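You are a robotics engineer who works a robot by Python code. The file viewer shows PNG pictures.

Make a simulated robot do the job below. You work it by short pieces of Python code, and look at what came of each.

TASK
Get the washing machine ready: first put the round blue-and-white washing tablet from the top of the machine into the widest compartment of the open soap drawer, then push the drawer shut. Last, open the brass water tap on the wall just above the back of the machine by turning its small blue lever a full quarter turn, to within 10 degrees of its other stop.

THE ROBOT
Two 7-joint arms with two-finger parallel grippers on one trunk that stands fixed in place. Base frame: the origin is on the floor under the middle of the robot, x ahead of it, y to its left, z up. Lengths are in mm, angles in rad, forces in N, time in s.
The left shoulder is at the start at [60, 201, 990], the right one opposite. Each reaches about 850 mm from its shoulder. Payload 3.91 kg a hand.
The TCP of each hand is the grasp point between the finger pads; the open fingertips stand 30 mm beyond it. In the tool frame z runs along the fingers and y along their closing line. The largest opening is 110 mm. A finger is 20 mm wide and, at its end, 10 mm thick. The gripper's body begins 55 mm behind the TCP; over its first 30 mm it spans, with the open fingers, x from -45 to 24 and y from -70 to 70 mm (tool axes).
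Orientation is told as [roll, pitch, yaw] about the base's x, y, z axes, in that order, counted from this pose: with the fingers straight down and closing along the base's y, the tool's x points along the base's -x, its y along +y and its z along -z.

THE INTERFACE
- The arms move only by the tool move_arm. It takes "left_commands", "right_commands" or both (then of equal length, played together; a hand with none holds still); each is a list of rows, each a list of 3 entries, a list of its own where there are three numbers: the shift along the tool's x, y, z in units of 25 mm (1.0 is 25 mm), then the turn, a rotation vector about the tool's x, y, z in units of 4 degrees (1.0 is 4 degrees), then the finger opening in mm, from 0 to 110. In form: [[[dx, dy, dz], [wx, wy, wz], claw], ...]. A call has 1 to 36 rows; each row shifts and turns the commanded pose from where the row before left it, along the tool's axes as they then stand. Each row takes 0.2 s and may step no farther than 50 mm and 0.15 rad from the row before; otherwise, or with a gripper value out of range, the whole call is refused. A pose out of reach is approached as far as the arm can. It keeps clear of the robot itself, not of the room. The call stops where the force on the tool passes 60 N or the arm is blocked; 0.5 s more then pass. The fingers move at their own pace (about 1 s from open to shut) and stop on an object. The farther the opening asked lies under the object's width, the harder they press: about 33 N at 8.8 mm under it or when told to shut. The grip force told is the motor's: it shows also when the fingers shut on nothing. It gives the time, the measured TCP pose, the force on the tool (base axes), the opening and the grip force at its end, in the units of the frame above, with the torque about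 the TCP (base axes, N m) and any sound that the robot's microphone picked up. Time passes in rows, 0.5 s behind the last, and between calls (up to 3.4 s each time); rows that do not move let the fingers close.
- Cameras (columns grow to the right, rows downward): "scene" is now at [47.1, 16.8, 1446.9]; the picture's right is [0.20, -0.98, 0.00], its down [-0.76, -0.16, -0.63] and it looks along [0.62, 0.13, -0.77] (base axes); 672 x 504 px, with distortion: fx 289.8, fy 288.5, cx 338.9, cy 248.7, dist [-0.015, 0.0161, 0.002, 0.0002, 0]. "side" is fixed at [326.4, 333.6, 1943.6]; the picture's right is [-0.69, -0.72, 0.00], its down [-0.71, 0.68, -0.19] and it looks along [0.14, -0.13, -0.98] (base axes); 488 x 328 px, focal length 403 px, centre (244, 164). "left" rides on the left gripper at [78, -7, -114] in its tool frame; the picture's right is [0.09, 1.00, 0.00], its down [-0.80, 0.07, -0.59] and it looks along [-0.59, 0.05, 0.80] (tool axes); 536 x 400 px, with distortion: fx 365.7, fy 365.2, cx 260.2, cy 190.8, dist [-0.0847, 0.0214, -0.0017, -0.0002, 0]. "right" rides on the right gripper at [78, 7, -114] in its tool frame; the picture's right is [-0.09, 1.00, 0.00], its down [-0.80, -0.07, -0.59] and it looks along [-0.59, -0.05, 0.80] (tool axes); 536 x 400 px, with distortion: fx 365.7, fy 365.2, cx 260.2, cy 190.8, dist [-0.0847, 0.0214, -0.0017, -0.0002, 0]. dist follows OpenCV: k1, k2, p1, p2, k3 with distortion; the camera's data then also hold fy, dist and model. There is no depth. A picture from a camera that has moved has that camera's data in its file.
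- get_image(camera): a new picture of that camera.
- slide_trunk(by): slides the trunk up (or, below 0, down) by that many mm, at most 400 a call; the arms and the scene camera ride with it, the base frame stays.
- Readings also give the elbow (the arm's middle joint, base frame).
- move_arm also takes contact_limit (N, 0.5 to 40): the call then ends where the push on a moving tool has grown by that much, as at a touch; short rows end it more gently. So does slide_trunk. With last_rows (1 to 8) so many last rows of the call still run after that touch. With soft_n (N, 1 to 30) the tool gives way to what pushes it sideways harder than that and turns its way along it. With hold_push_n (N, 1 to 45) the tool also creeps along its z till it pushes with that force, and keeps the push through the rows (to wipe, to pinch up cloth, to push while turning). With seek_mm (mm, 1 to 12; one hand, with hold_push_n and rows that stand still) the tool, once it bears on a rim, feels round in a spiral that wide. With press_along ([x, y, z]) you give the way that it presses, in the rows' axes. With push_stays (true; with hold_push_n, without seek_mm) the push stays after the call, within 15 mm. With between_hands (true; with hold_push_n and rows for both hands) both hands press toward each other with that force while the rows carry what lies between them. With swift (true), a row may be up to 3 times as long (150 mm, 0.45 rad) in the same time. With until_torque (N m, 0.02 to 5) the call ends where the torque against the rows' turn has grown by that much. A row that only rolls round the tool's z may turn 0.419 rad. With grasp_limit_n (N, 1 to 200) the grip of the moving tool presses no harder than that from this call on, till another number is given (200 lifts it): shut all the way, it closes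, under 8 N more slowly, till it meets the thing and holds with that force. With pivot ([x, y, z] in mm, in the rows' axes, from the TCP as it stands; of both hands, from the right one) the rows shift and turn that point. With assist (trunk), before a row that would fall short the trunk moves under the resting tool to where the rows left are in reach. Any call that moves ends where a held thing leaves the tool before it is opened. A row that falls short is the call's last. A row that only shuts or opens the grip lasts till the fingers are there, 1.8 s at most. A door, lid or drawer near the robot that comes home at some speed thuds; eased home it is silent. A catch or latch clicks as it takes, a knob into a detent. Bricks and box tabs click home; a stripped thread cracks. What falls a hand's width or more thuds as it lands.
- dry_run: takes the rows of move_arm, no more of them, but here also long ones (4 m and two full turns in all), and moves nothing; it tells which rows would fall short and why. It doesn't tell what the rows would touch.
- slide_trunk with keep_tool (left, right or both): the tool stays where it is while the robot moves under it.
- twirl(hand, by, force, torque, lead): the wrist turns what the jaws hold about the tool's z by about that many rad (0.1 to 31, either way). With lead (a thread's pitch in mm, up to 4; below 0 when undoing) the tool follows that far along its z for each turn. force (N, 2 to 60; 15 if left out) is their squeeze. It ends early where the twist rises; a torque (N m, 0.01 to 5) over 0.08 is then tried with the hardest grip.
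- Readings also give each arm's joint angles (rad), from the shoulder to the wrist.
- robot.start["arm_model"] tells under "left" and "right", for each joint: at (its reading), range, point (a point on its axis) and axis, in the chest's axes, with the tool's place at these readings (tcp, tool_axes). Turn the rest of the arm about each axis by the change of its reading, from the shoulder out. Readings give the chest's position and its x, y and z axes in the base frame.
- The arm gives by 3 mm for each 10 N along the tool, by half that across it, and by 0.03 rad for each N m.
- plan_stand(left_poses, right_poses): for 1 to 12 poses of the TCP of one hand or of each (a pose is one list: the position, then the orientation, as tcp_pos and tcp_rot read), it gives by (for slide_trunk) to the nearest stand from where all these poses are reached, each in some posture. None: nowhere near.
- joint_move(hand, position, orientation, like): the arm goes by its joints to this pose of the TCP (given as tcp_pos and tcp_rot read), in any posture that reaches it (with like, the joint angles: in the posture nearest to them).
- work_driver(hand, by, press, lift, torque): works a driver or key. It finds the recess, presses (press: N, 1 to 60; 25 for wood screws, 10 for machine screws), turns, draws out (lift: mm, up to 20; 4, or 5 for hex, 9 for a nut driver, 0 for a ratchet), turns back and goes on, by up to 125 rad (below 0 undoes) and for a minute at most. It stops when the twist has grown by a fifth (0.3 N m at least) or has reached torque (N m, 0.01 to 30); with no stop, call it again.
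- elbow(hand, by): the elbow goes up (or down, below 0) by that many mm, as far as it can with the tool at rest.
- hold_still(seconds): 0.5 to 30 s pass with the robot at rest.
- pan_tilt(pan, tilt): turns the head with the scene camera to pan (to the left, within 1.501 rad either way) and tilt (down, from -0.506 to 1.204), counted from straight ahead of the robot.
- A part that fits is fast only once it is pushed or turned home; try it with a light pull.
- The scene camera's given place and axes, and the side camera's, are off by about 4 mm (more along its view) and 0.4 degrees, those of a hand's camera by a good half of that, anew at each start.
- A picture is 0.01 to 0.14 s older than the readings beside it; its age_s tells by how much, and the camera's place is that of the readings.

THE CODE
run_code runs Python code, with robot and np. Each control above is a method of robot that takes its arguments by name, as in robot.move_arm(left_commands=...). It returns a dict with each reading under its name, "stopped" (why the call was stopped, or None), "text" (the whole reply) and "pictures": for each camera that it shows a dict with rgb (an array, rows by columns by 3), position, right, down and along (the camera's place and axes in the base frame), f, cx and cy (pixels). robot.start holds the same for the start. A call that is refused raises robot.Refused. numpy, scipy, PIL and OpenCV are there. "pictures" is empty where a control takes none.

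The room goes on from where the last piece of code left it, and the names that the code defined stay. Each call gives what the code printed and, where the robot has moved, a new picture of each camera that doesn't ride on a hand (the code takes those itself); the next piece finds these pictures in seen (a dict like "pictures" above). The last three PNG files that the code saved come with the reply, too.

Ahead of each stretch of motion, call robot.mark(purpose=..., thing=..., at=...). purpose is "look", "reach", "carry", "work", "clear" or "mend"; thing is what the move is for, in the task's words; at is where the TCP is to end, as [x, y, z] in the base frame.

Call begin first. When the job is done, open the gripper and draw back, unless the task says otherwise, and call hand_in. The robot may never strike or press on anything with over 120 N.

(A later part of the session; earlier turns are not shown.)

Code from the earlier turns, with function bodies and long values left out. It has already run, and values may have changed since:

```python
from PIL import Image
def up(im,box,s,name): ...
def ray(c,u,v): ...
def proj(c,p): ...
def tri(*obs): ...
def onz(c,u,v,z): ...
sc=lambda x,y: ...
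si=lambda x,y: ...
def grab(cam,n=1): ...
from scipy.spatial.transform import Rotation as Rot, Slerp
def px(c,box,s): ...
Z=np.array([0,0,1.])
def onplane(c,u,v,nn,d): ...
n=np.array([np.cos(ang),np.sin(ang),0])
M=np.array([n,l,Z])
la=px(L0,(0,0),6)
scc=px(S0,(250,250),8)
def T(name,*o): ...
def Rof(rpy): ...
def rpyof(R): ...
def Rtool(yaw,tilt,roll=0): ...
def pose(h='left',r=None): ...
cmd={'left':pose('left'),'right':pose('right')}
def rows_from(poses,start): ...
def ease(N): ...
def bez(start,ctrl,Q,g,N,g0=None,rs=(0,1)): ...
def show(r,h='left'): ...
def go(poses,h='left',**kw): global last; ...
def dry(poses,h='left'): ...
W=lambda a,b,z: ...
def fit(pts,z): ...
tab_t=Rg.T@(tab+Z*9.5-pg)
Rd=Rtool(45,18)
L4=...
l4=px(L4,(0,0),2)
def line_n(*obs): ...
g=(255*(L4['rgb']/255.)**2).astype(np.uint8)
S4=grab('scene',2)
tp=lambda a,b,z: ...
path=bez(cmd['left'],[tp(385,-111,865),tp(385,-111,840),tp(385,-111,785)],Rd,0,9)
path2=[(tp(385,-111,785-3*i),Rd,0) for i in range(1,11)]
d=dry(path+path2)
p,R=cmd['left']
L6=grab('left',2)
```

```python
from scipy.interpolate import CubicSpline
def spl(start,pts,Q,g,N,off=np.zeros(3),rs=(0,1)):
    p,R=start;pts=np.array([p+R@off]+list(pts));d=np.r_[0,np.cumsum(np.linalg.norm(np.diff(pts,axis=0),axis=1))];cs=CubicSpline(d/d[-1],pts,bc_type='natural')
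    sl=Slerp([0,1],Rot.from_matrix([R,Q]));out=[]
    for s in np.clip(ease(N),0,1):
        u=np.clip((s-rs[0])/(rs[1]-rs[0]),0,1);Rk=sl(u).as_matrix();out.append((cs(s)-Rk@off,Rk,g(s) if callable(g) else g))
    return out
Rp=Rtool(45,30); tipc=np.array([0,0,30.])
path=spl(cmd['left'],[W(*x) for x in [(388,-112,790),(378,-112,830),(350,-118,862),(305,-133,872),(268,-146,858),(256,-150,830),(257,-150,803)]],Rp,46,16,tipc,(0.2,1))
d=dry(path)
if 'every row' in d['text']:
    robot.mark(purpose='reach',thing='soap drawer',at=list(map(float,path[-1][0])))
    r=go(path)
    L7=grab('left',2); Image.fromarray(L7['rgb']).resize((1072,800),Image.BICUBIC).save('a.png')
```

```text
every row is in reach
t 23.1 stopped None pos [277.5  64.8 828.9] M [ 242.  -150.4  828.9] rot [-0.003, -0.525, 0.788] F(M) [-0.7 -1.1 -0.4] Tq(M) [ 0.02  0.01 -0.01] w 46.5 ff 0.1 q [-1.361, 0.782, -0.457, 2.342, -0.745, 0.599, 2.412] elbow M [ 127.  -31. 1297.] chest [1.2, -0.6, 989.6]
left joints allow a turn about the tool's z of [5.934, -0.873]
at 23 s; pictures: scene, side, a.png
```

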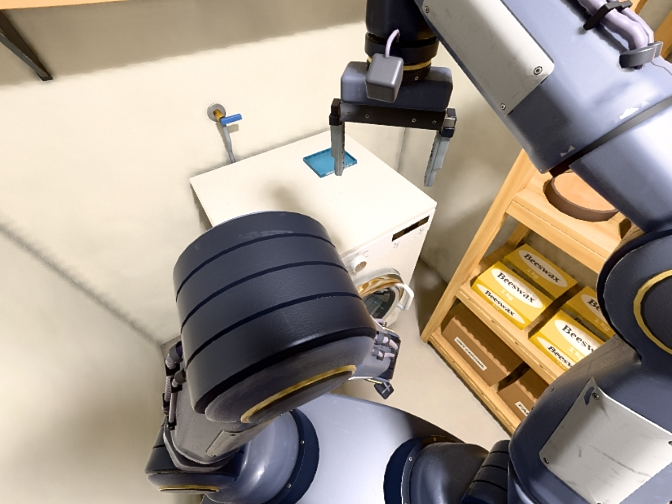

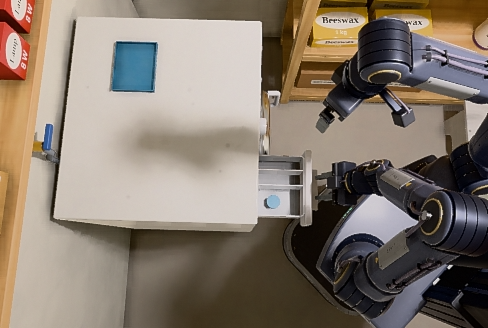

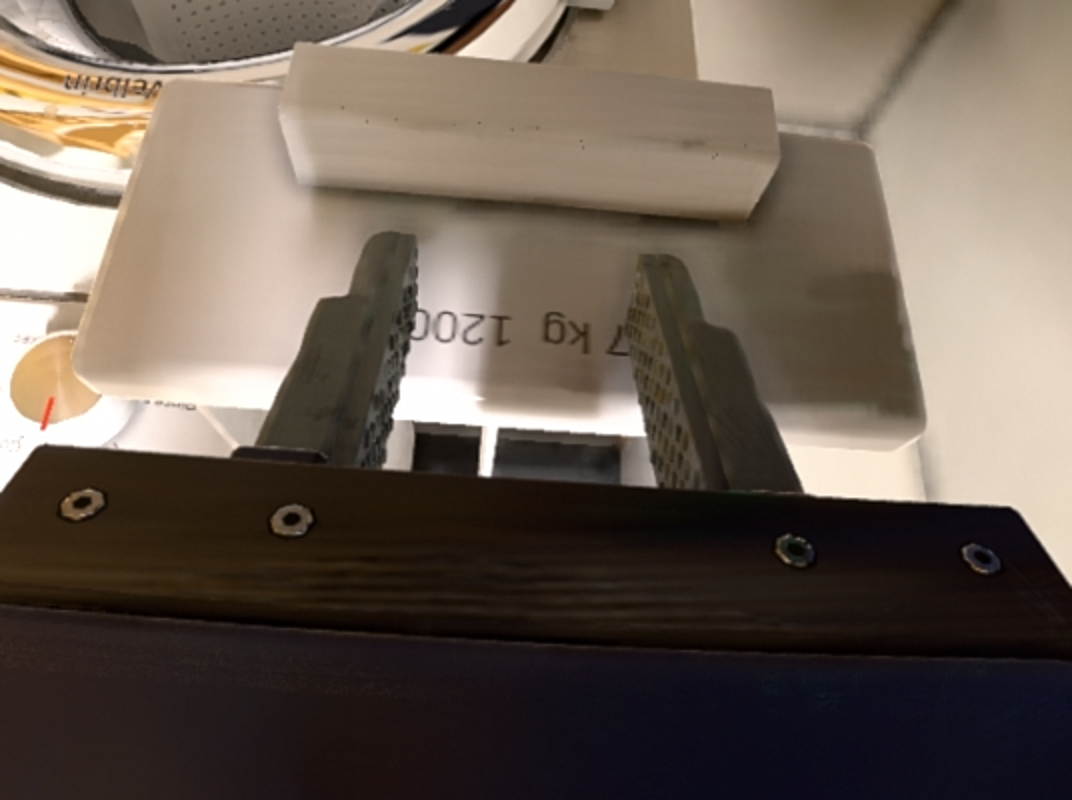

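```python
p,R=cmd['left']
path=[(p+n*5*i,R,46) for i in range(1,35)]
d=dry(path)
if 'every row' in d['text']:
    robot.mark(purpose='work',thing='soap drawer',at=list(map(float,p+n*160)))
    r=go(path,contact_limit=22); print(r['text'])
    L8=grab('left',2); Image.fromarray(L8['rgb']).resize((1072,800),Image.BICUBIC).save('a.png')
    R8=grab('right',2); Image.fromarray(R8['rgb']).resize((1072,800),Image.BICUBIC).save('b.png')
```

```text
every row is in reach
t 30.7 stopped stopped in row 34 (left hand): the force on the tool changed by as much as was asked; the commanded pose now lies on the row's line, as far along as the tool got pos [390.  178.6 828.5] M [ 402.1 -149.5  828.5] rot [0.002, -0.511, 0.782] F(M) [-6.6  0.4 -1.2] Tq(M) [ 0.13  0.16 -0.02] w 46.1 ff 0.1 q [-0.974, 0.733, -0.742, 2.272, -1.065, 0.37, 2.135] elbow M [ 214.  -55. 1289.] chest [1.3, -0.6, 989.7]
left joints allow a turn about the tool's z of [5.411, -2.967]
heard click
stopped in row 34 (left hand) the force on the tool changed by as much as was asked; the commanded pose now lies on the row's line, as far along as the tool got
time_s: 30.7
left_tcp_pos: [390.0, 178.6, 828.5]
left_tcp_rot: [0.002, -0.511, 0.782]
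left_contact_force: [-4.9, -4.4, -1.2]
left_ft_torque: [-0.02, 0.2, -0.02]
left_grip_width: 46.1
left_finger_force: 0.1
left_joint angles: [-0.974, 0.733, -0.742, 2.272, -1.065, 0.37, 2.135]
left_elbow: [190.1, 112.7, 1289.4]
right_tcp_pos: [376.5, 20.3, 1229.5]
right_tcp_rot: [0.0, 0.004, 0.001]
right_contact_force: [-0.1, 0.6, 0.3]
right_ft_torque: [0.0, 0.0, 0.0]
right_grip_width: 109.8
right_finger_force: 0.1
right_joint angles: [-0.866, 0.532, -0.031, 0.876, -0.236, 1.988, 0.77]
right_elbow: [170.8, -179.0, 1308.4]
left joints allow a turn about the tool's z of: [5.411, -2.967]
trunk travel left (down, up): [-435.0, 155.0]
chest position: [1.3, -0.6, 989.7]
chest axes: [[1.0, 0.0001, -0.0011], [-0.0001, 1.0, 0.0004], [0.0011, -0.0004, 1.0]]
head pan, tilt: [0.202, 0.881]
heard: click
stopped in row 34 (left hand): the force on the tool changed by as much as was asked; the commanded pose now lies on the row's line, as far along as the tool got
at 31 s; pictures: scene, side, a.png, b.png
```

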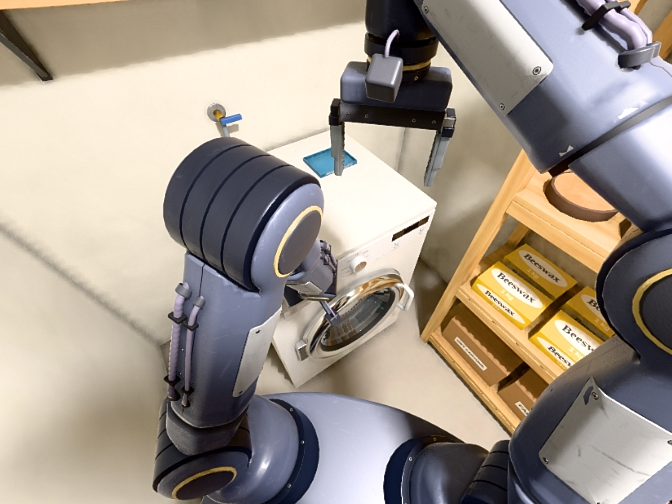

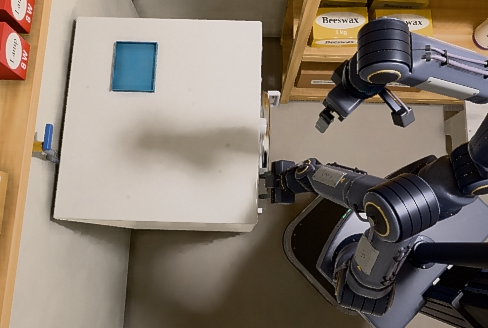

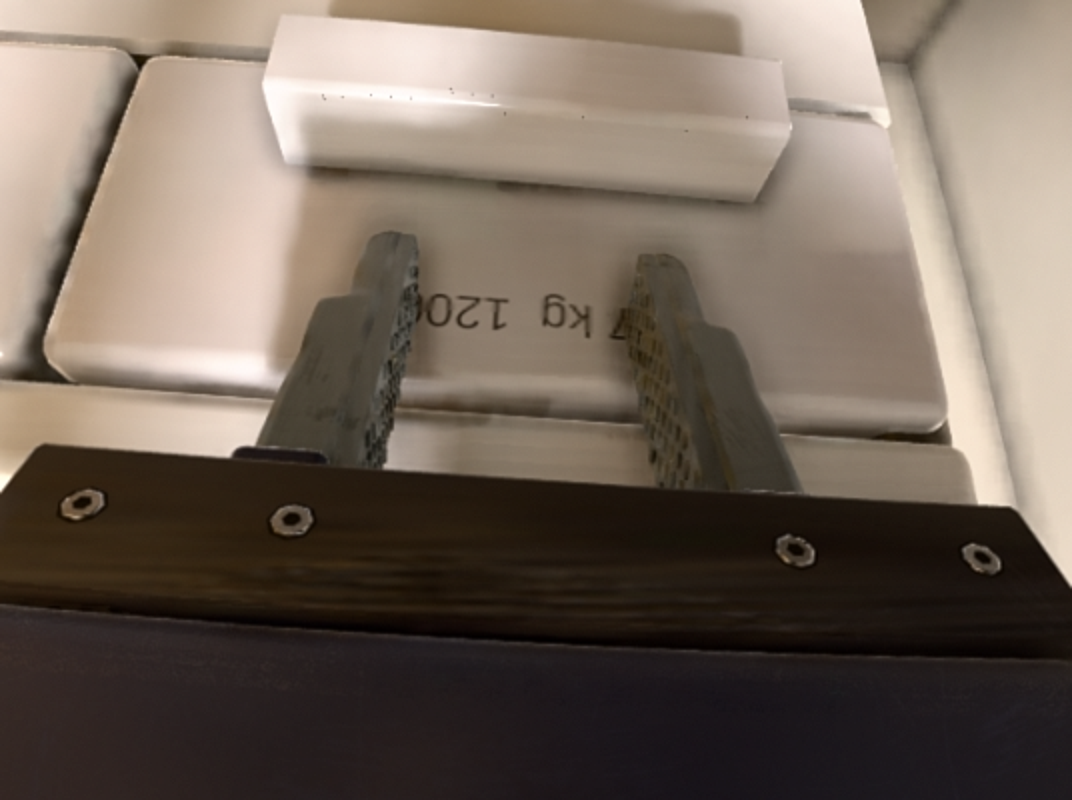

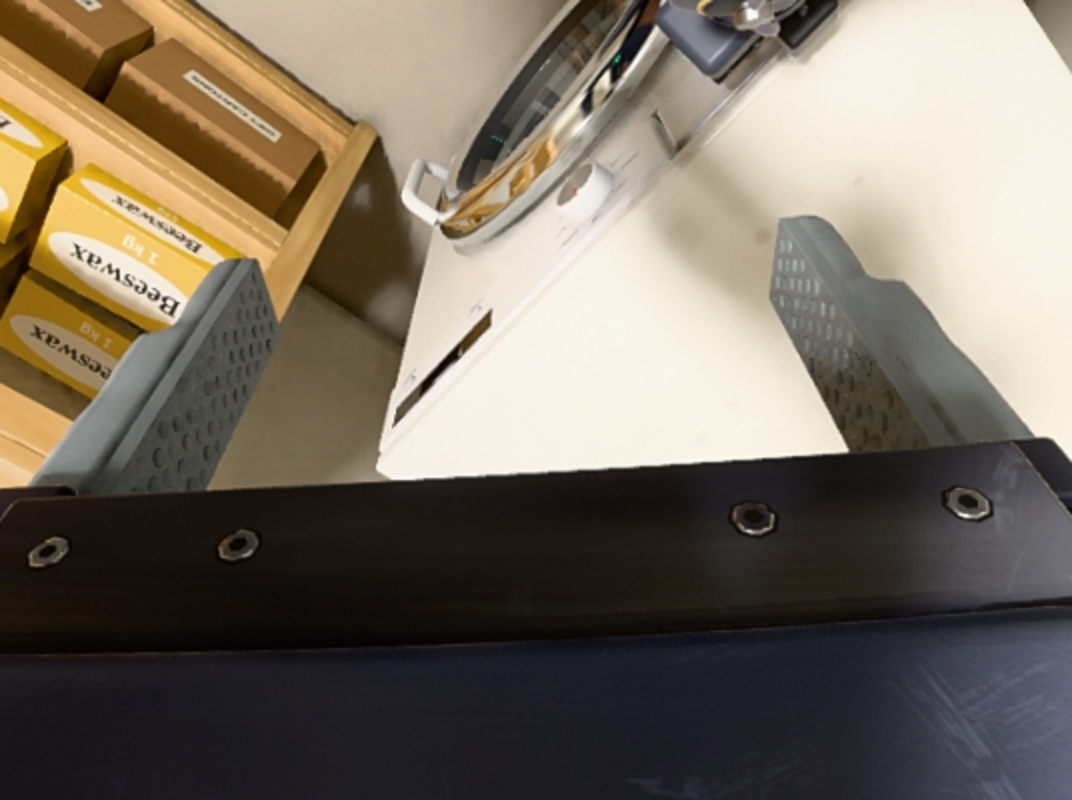

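```python
def arc(p,R,piv,ax,degs,g):
    out=[]
    for d_ in degs:
        Q=Rot.from_rotvec(ax*np.radians(d_)).as_matrix();out.append((piv+Q@(p-piv),Q@R,g))
    return out
piv=W(930,-207,1028)
for yaw in (45,40):
 for roll in (90,-90):
    Rt=Rtool(yaw,90,roll)
    path=spl(cmd['left'],[W(*x) for x in [(398,-150,830),(402,-150,885),(470,-155,955),(660,-185,1020),(875,-220,1028)]],Rt,46,26,tipc,(0.06,0.95))
    pgr=W(910,-225,1028)
    for s in (-1,1):
        print(yaw,roll,s,end=' ');dry(path+[(pgr,Rt,46)]+arc(pgr,Rt,piv,n,[s*x for x in (15,30,45,60,75,95)],0))
```

```text
45 90 -1 every row is in reach
45 90 1 every row is in reach
45 -90 -1 left hand would fall short: row 31, 32, 33 (row 31: joint 3, 7 at its end (1 is at the shoulder); short by 4.0 mm and 0.262 rad; another posture of the arm reaches the last pose; with assist the robot looks for a place from which the rows are in reach)
45 -90 1 every row is in reach
40 90 -1 every row is in reach
40 90 1 every row is in reach
40 -90 -1 left hand would fall short: row 31, 32, 33 (row 31: joint 3, 7 at its end (1 is at the shoulder); short by 2.0 mm and 0.122 rad; another posture of the arm reaches the last pose; with assist the robot looks for a place from which the rows are in reach)
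40 -90 1 every row is in reach
at 31 s; pictures: scene, side
```

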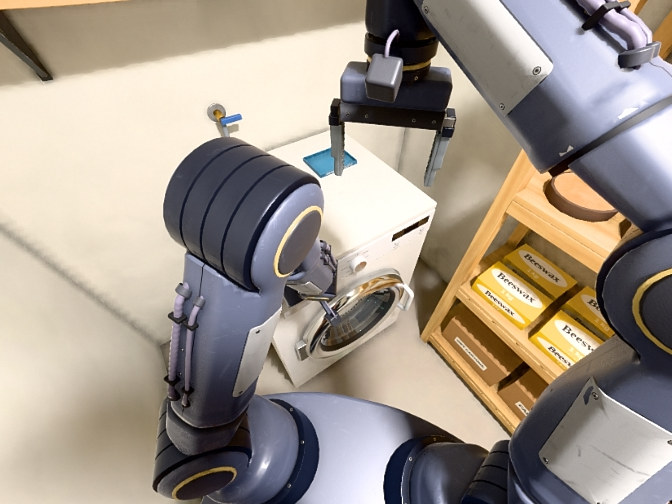

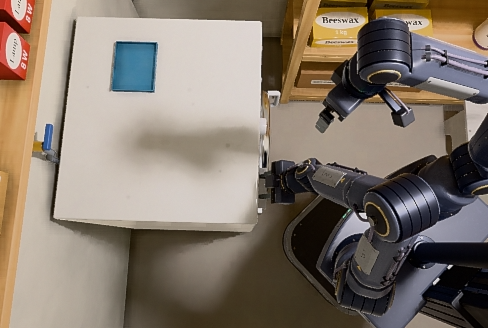

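```python
Rt=Rtool(43,90,90)
path=spl(cmd['left'],[W(*x) for x in [(398,-150,830),(402,-150,885),(470,-155,955),(660,-185,1020),(875,-220,1028)]],Rt,46,26,tipc,(0.06,0.95))
body=np.array([[x,y,30] for x in(-10,10) for y in(-38,38)]+[[x,y,-55] for x in(-45,24) for y in(-70,70)]+[[95,-7,-100]])
def clr(q,Q):
    B=(q+body@Q.T)@M.T; return np.min(np.hypot(np.maximum(426-B[:,0],0),np.maximum(B[:,2]-850,0)))
c=[round(float(clr(q,Q))) for q,Q,g in path];print(c)
print(np.array([M@(q-Q[:,2]*205) for q,Q,g in path[::3]]).round())
d=dry(path)
if 'every row' in d['text'] and min(c[2:])>10:
    robot.mark(purpose='reach',thing='blue lever of the water tap',at=list(map(float,W(910,-225,1028))))
    r=go(path)
    L9=grab('left',3); Image.fromarray(np.rot90(L9['rgb'],1)).resize((800,1072),Image.BICUBIC).save('b.png'); Image.fromarray(L9['rgb']).resize((1072,800),Image.BICUBIC).save('a.png')
```

```text
[7, 15, 21, 24, 34, 46, 55, 69, 82, 94, 105, 114, 121, 127, 131, 128, 125, 122, 119, 116, 113, 111, 109, 108, 108, 108]
[[ 295. -150. 1015.]
 [ 273. -157. 1055.]
 [ 278. -178. 1101.]
 [ 320. -201. 1122.]
 [ 379. -219. 1118.]
 [ 447. -227. 1096.]
 [ 518. -223. 1066.]
 [ 583. -213. 1039.]
 [ 630. -210. 1028.]]
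every row is in reach
t 36.5 stopped None pos [ 748.1  445.4 1034.4] M [ 843.9 -214.  1034.4] rot [1.585, -0.003, -0.813] F(M) [-0.4  0.2 -0.6] Tq(M) [ 0.06 -0.06  0.02] w 46.3 ff 0.1 q [-0.279, 1.072, -0.932, 1.134, -2.054, 0.546, 1.051] elbow M [ 370. -117. 1171.] chest [1.2, 1.3, 988.9]
left joints allow a turn about the tool's z of [5.76, -2.269]
at 36 s; pictures: scene, side, b.png, a.png
```

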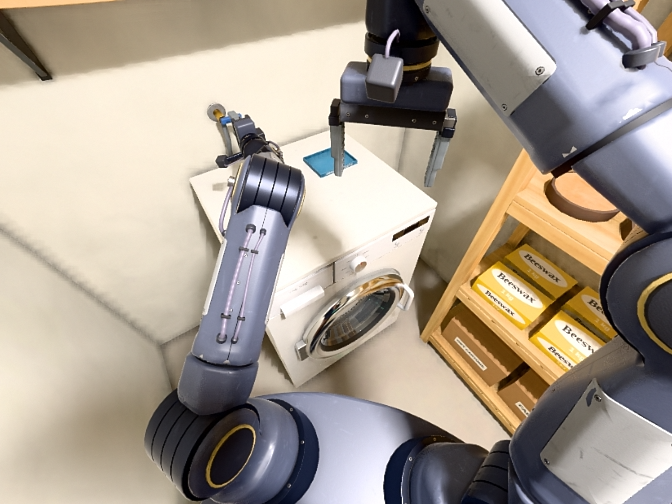

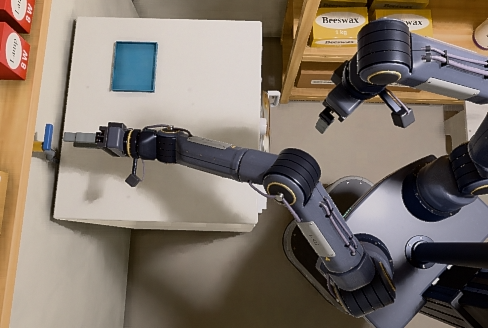

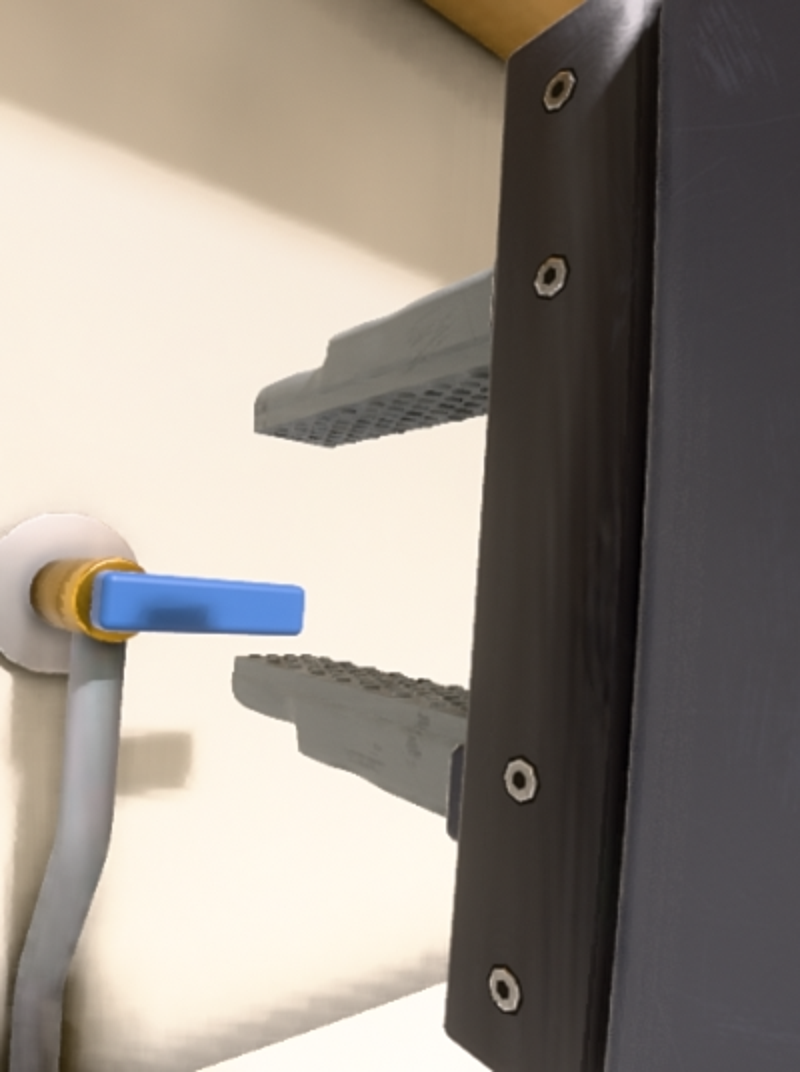

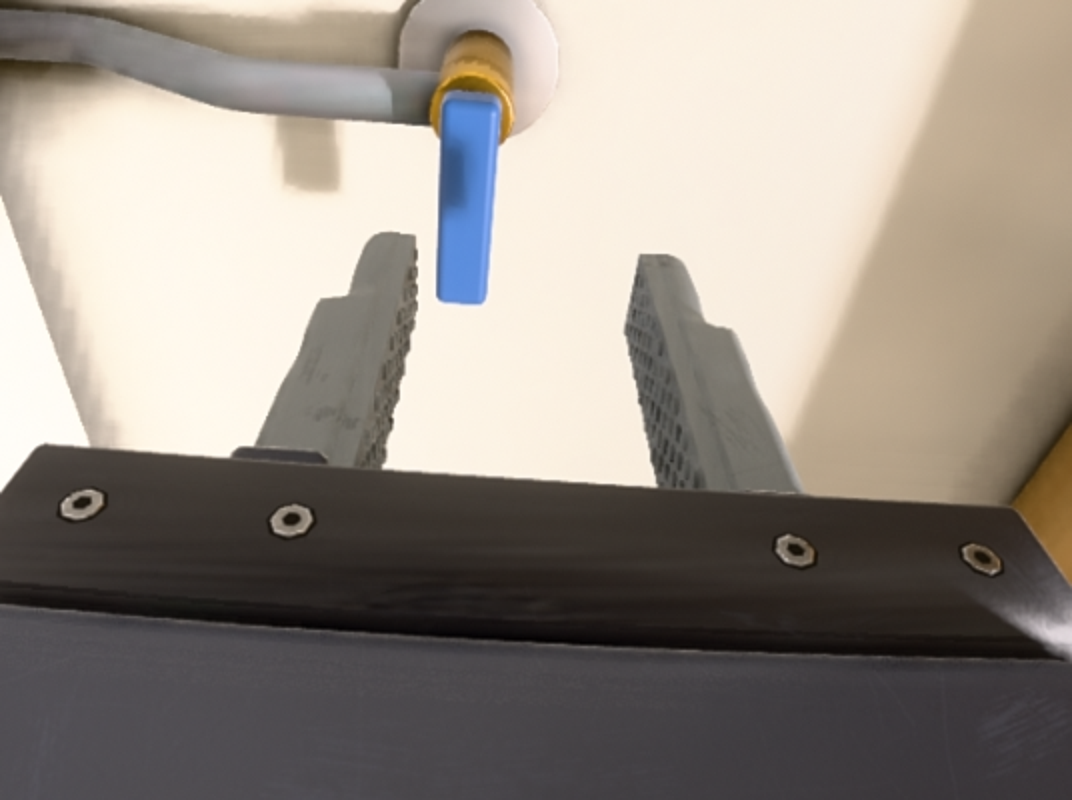

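```python
rr=robot.get_image(camera='left'); print(rr['text'])
p,R=pose(); print('cam in tool',R.T@(L9['position']-p), R.T@(rr['pictures']['left']['position']-p), 'cmd',M@cmd['left'][0], np.degrees(Rot.from_matrix(R@cmd['left'][1].T).as_rotvec())@M.T)
D9=grab('side',3);S9=grab('scene',3)
up(D9['rgb'],(20,110,120,180),12,'a.png'); up(L9['rgb'],(170,0,300,170),7,'b.png'); up(S9['rgb'],(195,95,275,175),12,'c.png')
tips=np.array([p+R@np.array([x,y,30]) for y in (-28,28) for x in (10,-10)])
print(tips@M.T); print((proj(D9,tips)-[20,110]+.5)*12-.5); print((proj(S9,tips)-[195,95]+.5)*12-.5)
```

```text
taken
cam in tool [  79.69    -6.33  -114.845] [  79.69    -6.33  -114.845] cmd [ 845.018 -218.953 1028.   ] [-0.197 -0.808  0.42 ]
[[ 874.589 -204.967 1006.799]
 [ 874.037 -224.959 1006.859]
 [ 873.798 -204.777 1062.793]
 [ 873.246 -224.769 1062.853]]
[[670.703 483.518]
 [684.048 386.051]
 [552.283 416.189]
 [566.932 313.123]]
[[482.444 488.43 ]
 [561.434 465.69 ]
 [415.938 264.526]
 [499.752 242.439]]
at 36 s; pictures: a.png, b.png, c.png
```

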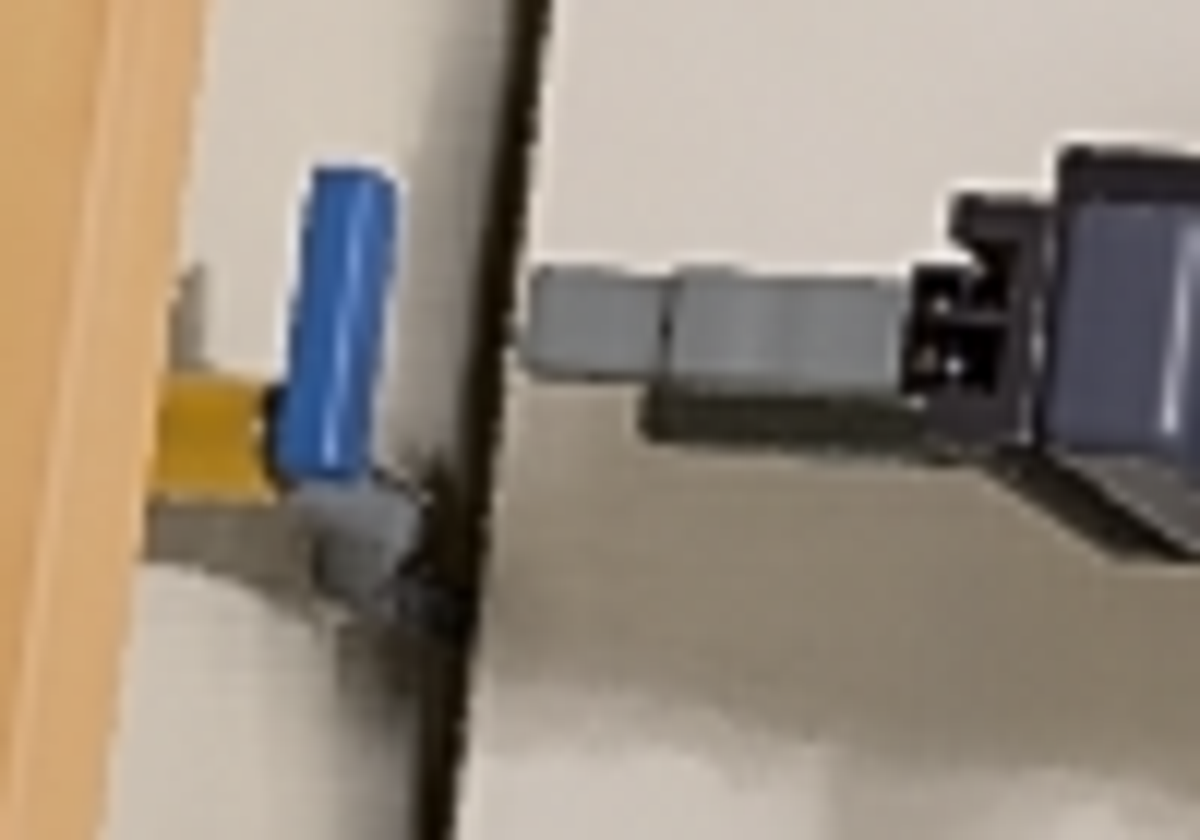

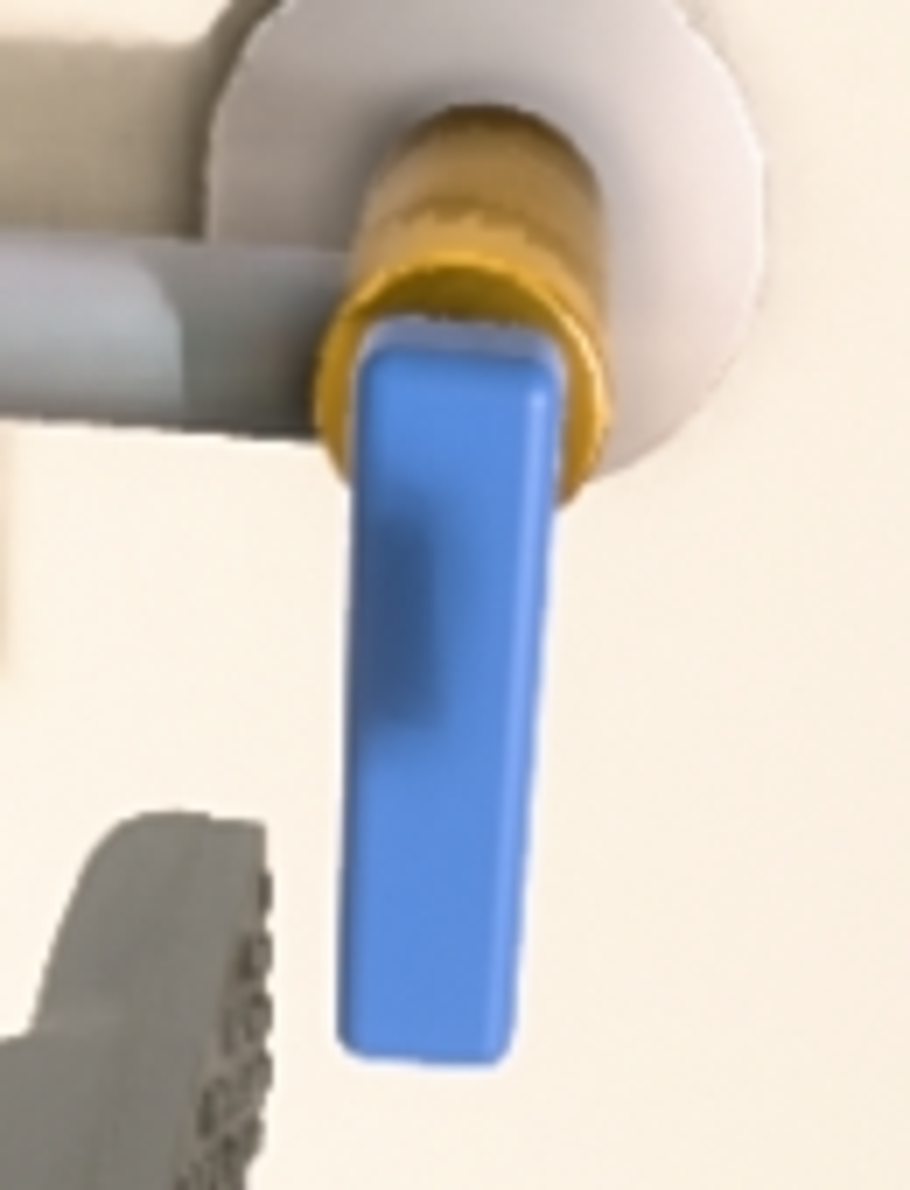

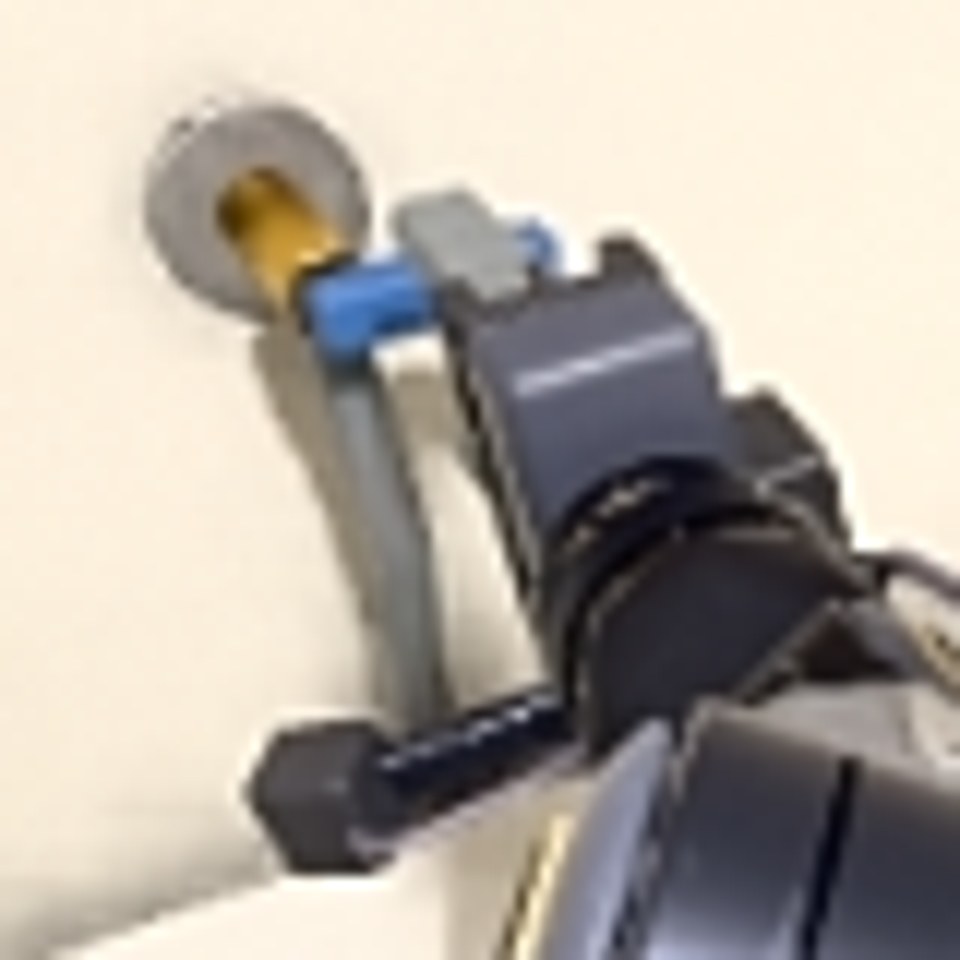

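```python
d9=lambda x,y:px(D9,(20,110),12)(x+18,y+38); s9=lambda x,y:px(S9,(195,95),12)(x+22,y+31); l9=lambda x,y:px(L9,(170,0),7)(x-30,y-4)
T('tip top front',d9(362,170),l9(510,1060),s9(548,232))
T('root top front',d9(335,480),l9(560,365),s9(325,303))
T('tip bottom front',d9(398,182),l9(338,1052))
T('root bottom front',d9(365,487),l9(358,355),s9(338,358))
T('rosette',l9(485,205),s9(258,208))
for a in (920,925,930):
    print(a,[(M@onplane(*l9(*u),n,a)).round(1) for u in [(510,1060),(338,1052),(560,365),(358,355)]])
for a in (935,940,945,950):
    print(a,[(M@onplane(*l9(*u),n,a)).round(1) for u in [(314,395),(613,400),(462,250),(460,318)]])
for a in (995,1000,1005): print(a,[(M@onplane(*l9(*u),n,a)).round(1) for u in [(485,205),(483,104),(208,195),(765,205)]])
```

```text
tip top front [ 929.7 -254.8 1026.1] [0.2, 0.9, 1.1]
root top front [ 927.6 -193.3 1025.8] [1.1, 1.2, 2.2]
tip bottom front [ 930.3 -256.8 1009.7] [0.4, 0.4]
root bottom front [ 929.3 -194.  1010.7] [0.4, 1.0, 0.9]
rosette [1006.7 -201.4 1016.7] [0.5, 0.5]
920 [array([ 920. , -249.4, 1025.4]), array([ 920. , -249.8, 1010.6]), array([ 920. , -189.7, 1025.7]), array([ 920. , -190.2, 1011.1])]
925 [array([ 925. , -252.5, 1025.4]), array([ 925. , -253. , 1010.2]), array([ 925. , -191.3, 1025.7]), array([ 925. , -191.8, 1010.7])]
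930 [array([ 930. , -255.7, 1025.4]), array([ 930. , -256.1, 1009.8]), array([ 930. , -192.8, 1025.7]), array([ 930. , -193.3, 1010.3])]
935 [array([ 935. , -198.3, 1006.5]), array([ 935. , -196.8, 1030.1]), array([ 935. , -186.2, 1017.6]), array([ 935. , -191.4, 1017.7])]
940 [array([ 940., -200., 1006.]), array([ 940. , -198.4, 1030.2]), array([ 940. , -187.6, 1017.4]), array([ 940. , -192.9, 1017.5])]
945 [array([ 945. , -201.6, 1005.5]), array([ 945. , -200. , 1030.3]), array([ 945. , -188.9, 1017.2]), array([ 945. , -194.3, 1017.3])]
950 [array([ 950. , -203.3, 1005. ]), array([ 950. , -201.6, 1030.3]), array([ 950. , -190.3, 1017. ]), array([ 950. , -195.8, 1017.1])]
995 [array([ 995. , -197.9, 1017.1]), array([ 995. , -188.5, 1016.5]), array([ 995. , -199.2,  990. ]), array([ 995. , -195.5, 1044.5])]
1000 [array([1000. , -199.2, 1017. ]), array([1000. , -189.6, 1016.3]), array([1000. , -200.5,  989.3]), array([1000. , -196.7, 1044.9])]
1005 [array([1005. , -200.4, 1016.8]), array([1005. , -190.7, 1016.1]), array([1005. , -201.7,  988.7]), array([1005. , -197.9, 1045.2])]
at 36 s; pictures: none, as the robot has not moved
```

```python
Rtrue=Rd@Rof([0.001,-0.312,0.782]).T@Rp@Rof([0.002,-0.511,0.782]).T@Rt
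p,R=pose(); print(np.degrees(Rot.from_matrix(R@Rtrue.T).as_rotvec()))
cmd['left']=(p,Rtrue)
piv=W(933,-200.5,1017.8); Rt=Rtool(44.5,90,90); pgr=W(912,-226,1017.8)
path=bez(cmd['left'],[pgr-n*40,pgr],Rt,36,8,rs=(0,0.7))
ok=[ 'every row' in dry(path+arc(pgr,Rt,piv,n,[s*x for x in (15,30,45,60,75,95)],0))['text'] for s in (-1,1)]
if all(ok):
    robot.mark(purpose='reach',thing='blue lever of the water tap',at=list(map(float,pgr)))
    r=go(path)
    L10=grab('left',2); Image.fromarray(L10['rgb']).resize((1072,800),Image.BICUBIC).save('a.png')
    up(grab('side',2)['rgb'],(20,110,120,180),10,'b.png')
```

```text
[-0.057 -0.004  0.104]
every row is in reach
every row is in reach
t 38.6 stopped None pos [ 806.7  485.2 1020.1] M [ 913.5 -227.3 1020.1] rot [1.572, 0.0, -0.791] F(M) [-0.6 -0.8  0.3] Tq(M) [0.01 0.04 0.03] w 35.6 ff 0.1 q [-0.031, 1.222, -0.813, 0.661, -1.688, 0.483, 0.602] elbow M [ 427. -102. 1102.] chest [1.4, 1.4, 988.9]
left joints allow a turn about the tool's z of [3.491, -2.443]
at 39 s; pictures: scene, side, a.png, b.png
```

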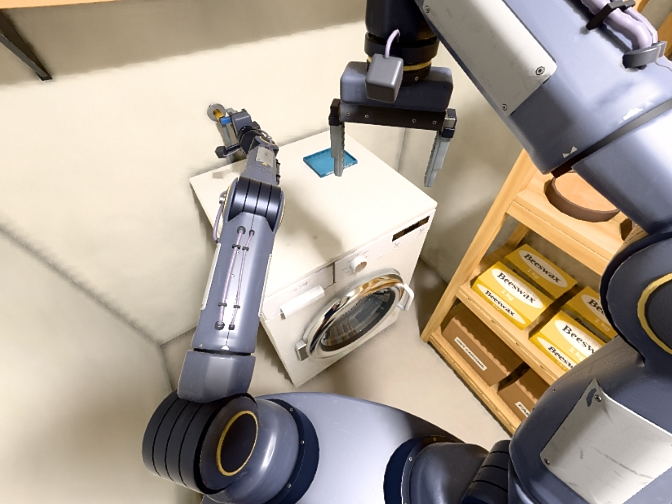

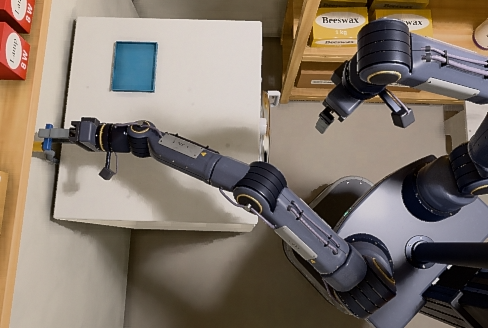

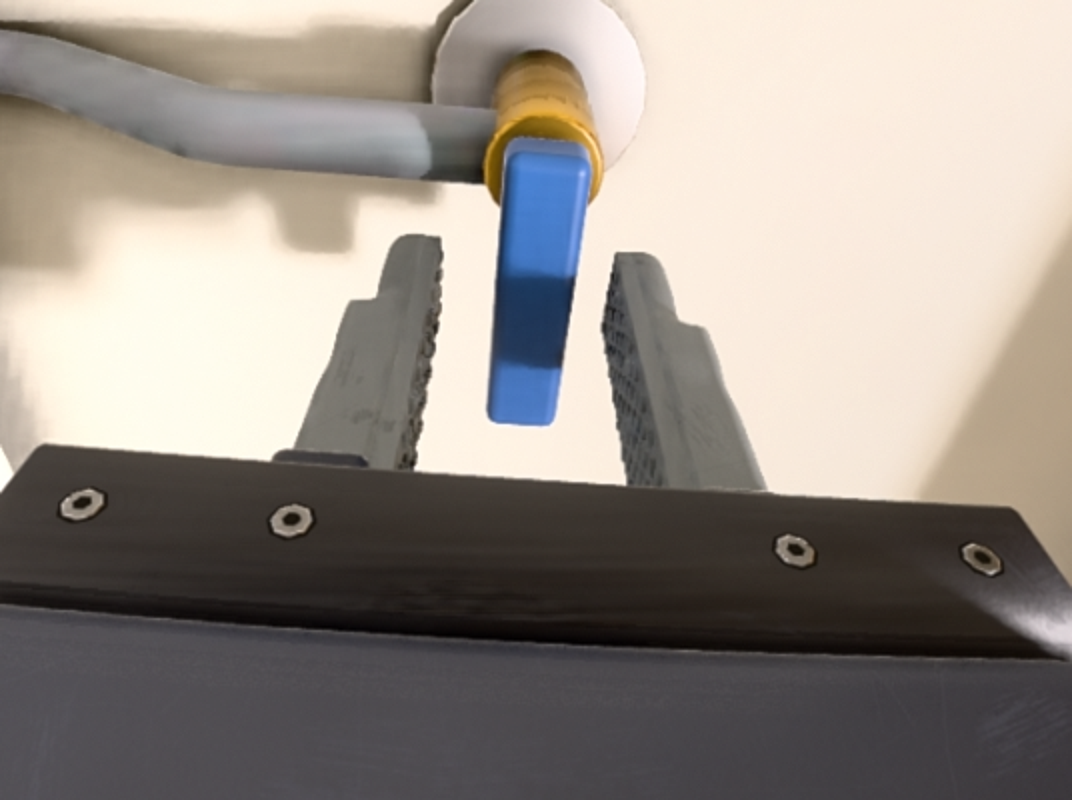

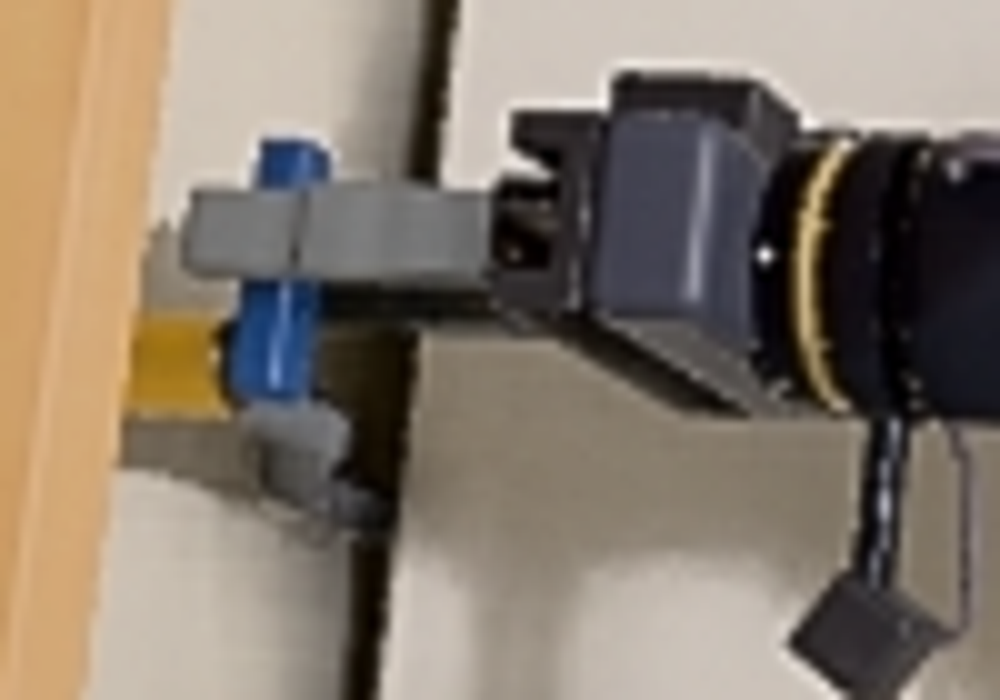

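```python
p,R=pose(); l10=lambda x,y:px(L10,(0,0),2)(x-10,y-1)
for a in (928.5,): print([(M@(onplane(*l10(*u),n,a)-p)).round(1) for u in [(547,153),(521,425)]])
print([(M@(onplane(*l10(*u),n,943)-p)).round(1) for u in [(544,166),(547,114)]])
pv_rel=M@(onplane(*l10(547,153),n,928.5)-p)
piv=pgr+M.T@np.array([20,pv_rel[1]-8,2.0]); print('piv',M@piv)
pgr=pgr+Z*2.0
r=go([(pgr,Rt,30),(pgr,Rt,0)],grasp_limit_n=30)
robot.mark(purpose='work',thing='blue lever of the water tap',at=list(map(float,arc(pgr,Rt,piv,n,[-90],0)[0][0])))
if abs(r['left_grip_width']-15)<5 and np.linalg.norm(r['left_contact_force'])<15:
    r=go(arc(pgr,Rt,piv,n,[-1.5,-3,-5,-7,-9,-12],0),until_torque=0.7,contact_limit=25); print(r['text'])
L11=grab('left',2); Image.fromarray(L11['rgb']).resize((1072,800),Image.BICUBIC).save('a.png')
```

```text
[array([15. , 35. , -0.5]), array([ 15. , -29.4,  -0.1])]
[array([29.5, 27.3, -0.1]), array([29.5, 37.8, -0.5])]
piv [ 932.    -198.967 1019.8  ]
t 39.9 stopped None pos [ 806.2  485.5 1020.6] M [ 913.4 -226.8 1020.6] rot [1.571, -0.001, -0.791] F(M) [ 0.2 -0.6 -0.3] Tq(M) [0.02 0.19 0.19] w 15.8 ff 33.1 q [-0.033, 1.216, -0.812, 0.665, -1.684, 0.485, 0.597] elbow M [ 431.  -98. 1106.] chest [1.5, 1.5, 988.9]
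left joints allow a turn about the tool's z of [3.491, -2.443]
t 41.6 stopped None pos [ 805.6  485.3 1024.3] M [ 912.8 -226.5 1024.3] rot [1.571, -0.214, -0.789] F(M) [ 1.1  0.  -3.1] Tq(M) [-0.01  0.37  0.16] w 15.8 ff 33.1 q [-0.035, 1.206, -0.803, 0.667, -1.686, 0.485, 0.799] elbow M [ 433. -101. 1111.] chest [1.7, 1.7, 988.9]
left joints allow a turn about the tool's z of [3.84, -2.269]
time_s: 41.6
left_tcp_pos: [805.6, 485.3, 1024.3]
left_tcp_rot: [1.571, -0.214, -0.789]
left_contact_force: [0.8, 0.8, -3.1]
left_ft_torque: [-0.27, 0.25, 0.16]
left_grip_width: 15.8
left_finger_force: 33.1
left_joint angles: [-0.035, 1.206, -0.803, 0.667, -1.686, 0.485, 0.799]
left_elbow: [377.8, 234.3, 1110.8]
right_tcp_pos: [377.0, 21.4, 1230.0]
right_tcp_rot: [-0.001, 0.002, 0.001]
right_contact_force: [-0.2, 0.5, -0.4]
right_ft_torque: [0.02, 0.01, 0.0]
right_grip_width: 109.8
right_finger_force: 0.0
right_joint angles: [-0.871, 0.525, -0.03, 0.883, -0.236, 1.988, 0.775]
right_elbow: [168.0, -180.8, 1309.1]
left joints allow a turn about the tool's z of: [3.84, -2.269]
trunk travel left (down, up): [-435.0, 155.0]
chest position: [1.7, 1.7, 988.9]
chest axes: [[1.0, 0.0, -0.0027], [0.0, 1.0, -0.001], [0.0027, 0.001, 1.0]]
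head pan, tilt: [0.202, 0.881]
at 42 s; pictures: scene, side, a.png
```

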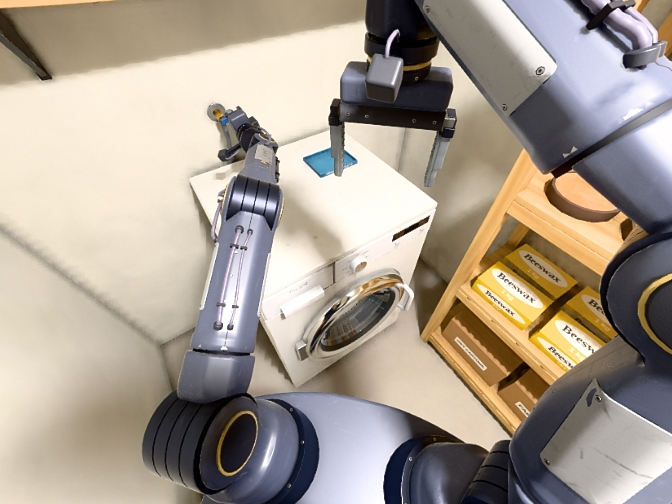

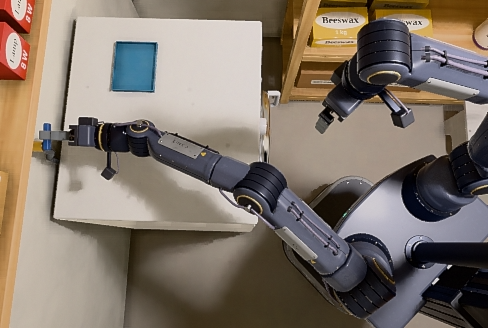

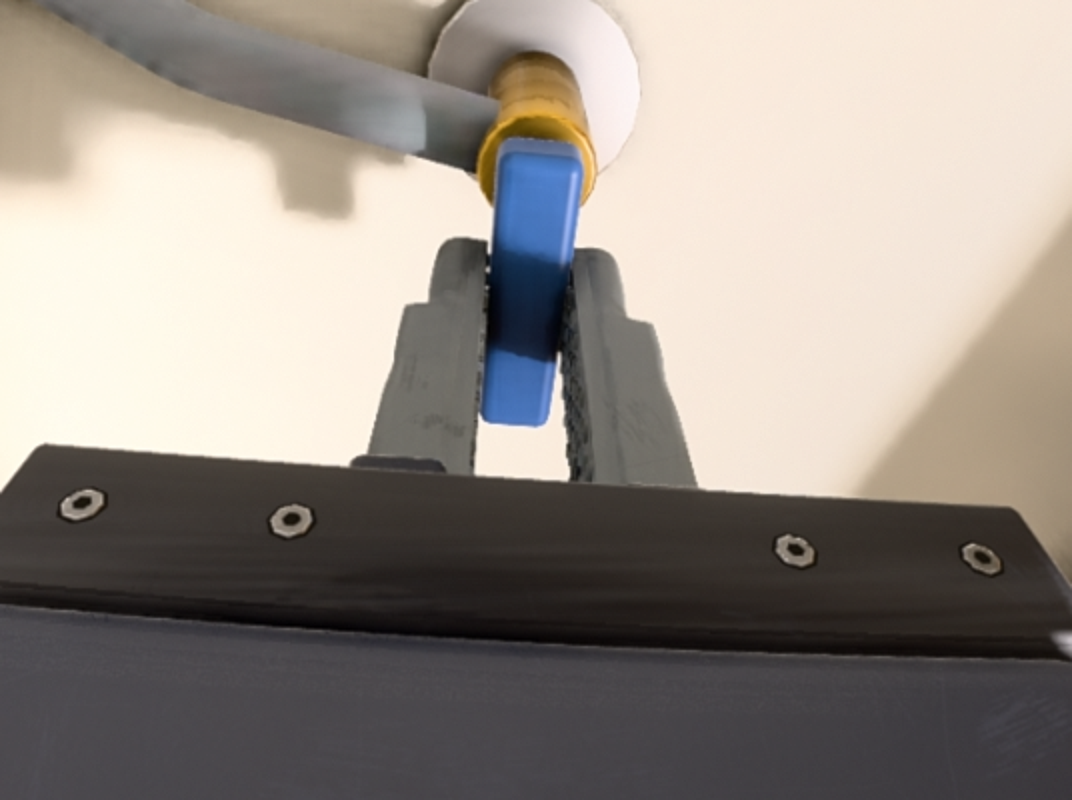

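```python
angs=[-15,-19,-24,-30,-36,-42,-48,-54,-60,-66,-72,-77,-81,-84,-86,-88,-89.5,-91,-92,-93]
path=arc(pgr,Rt,piv,n,angs,0)
d=dry(path)
if 'every row' in d['text']:
    r=go(path,until_torque=0.35,contact_limit=25)
    p,R=pose(); print('turned',np.degrees(Rot.from_matrix(R@Rt.T).as_rotvec())@M.T)
    L12=grab('left',2); Image.fromarray(L12['rgb']).resize((1072,800),Image.BICUBIC).save('a.png')
```

```text
every row is in reach
t 45.9 stopped stopped in row 20 (left hand): the torque grew by the amount asked; the commanded pose is now the measured one pos [ 787.8  504.8 1047.1] M [ 914.  -200.1 1047.1] rot [-2.316, -1.565, 3.099] F(M) [ 0.4 -0.7 -5.5] Tq(M) [-0.08 -0.26 -0.07] w 15.8 ff 32.9 q [-0.04, 1.115, -0.768, 0.768, -1.831, 0.475, 2.246] elbow M [ 427.  -86. 1133.] chest [2.5, 0.8, 990.8]
left joints allow a turn about the tool's z of [5.236, -0.873]
stopped in row 20 (left hand) the torque grew by the amount asked; the commanded pose is now the measured one
turned [-90.244   0.325   0.107]
at 46 s; pictures: scene, side, a.png
```

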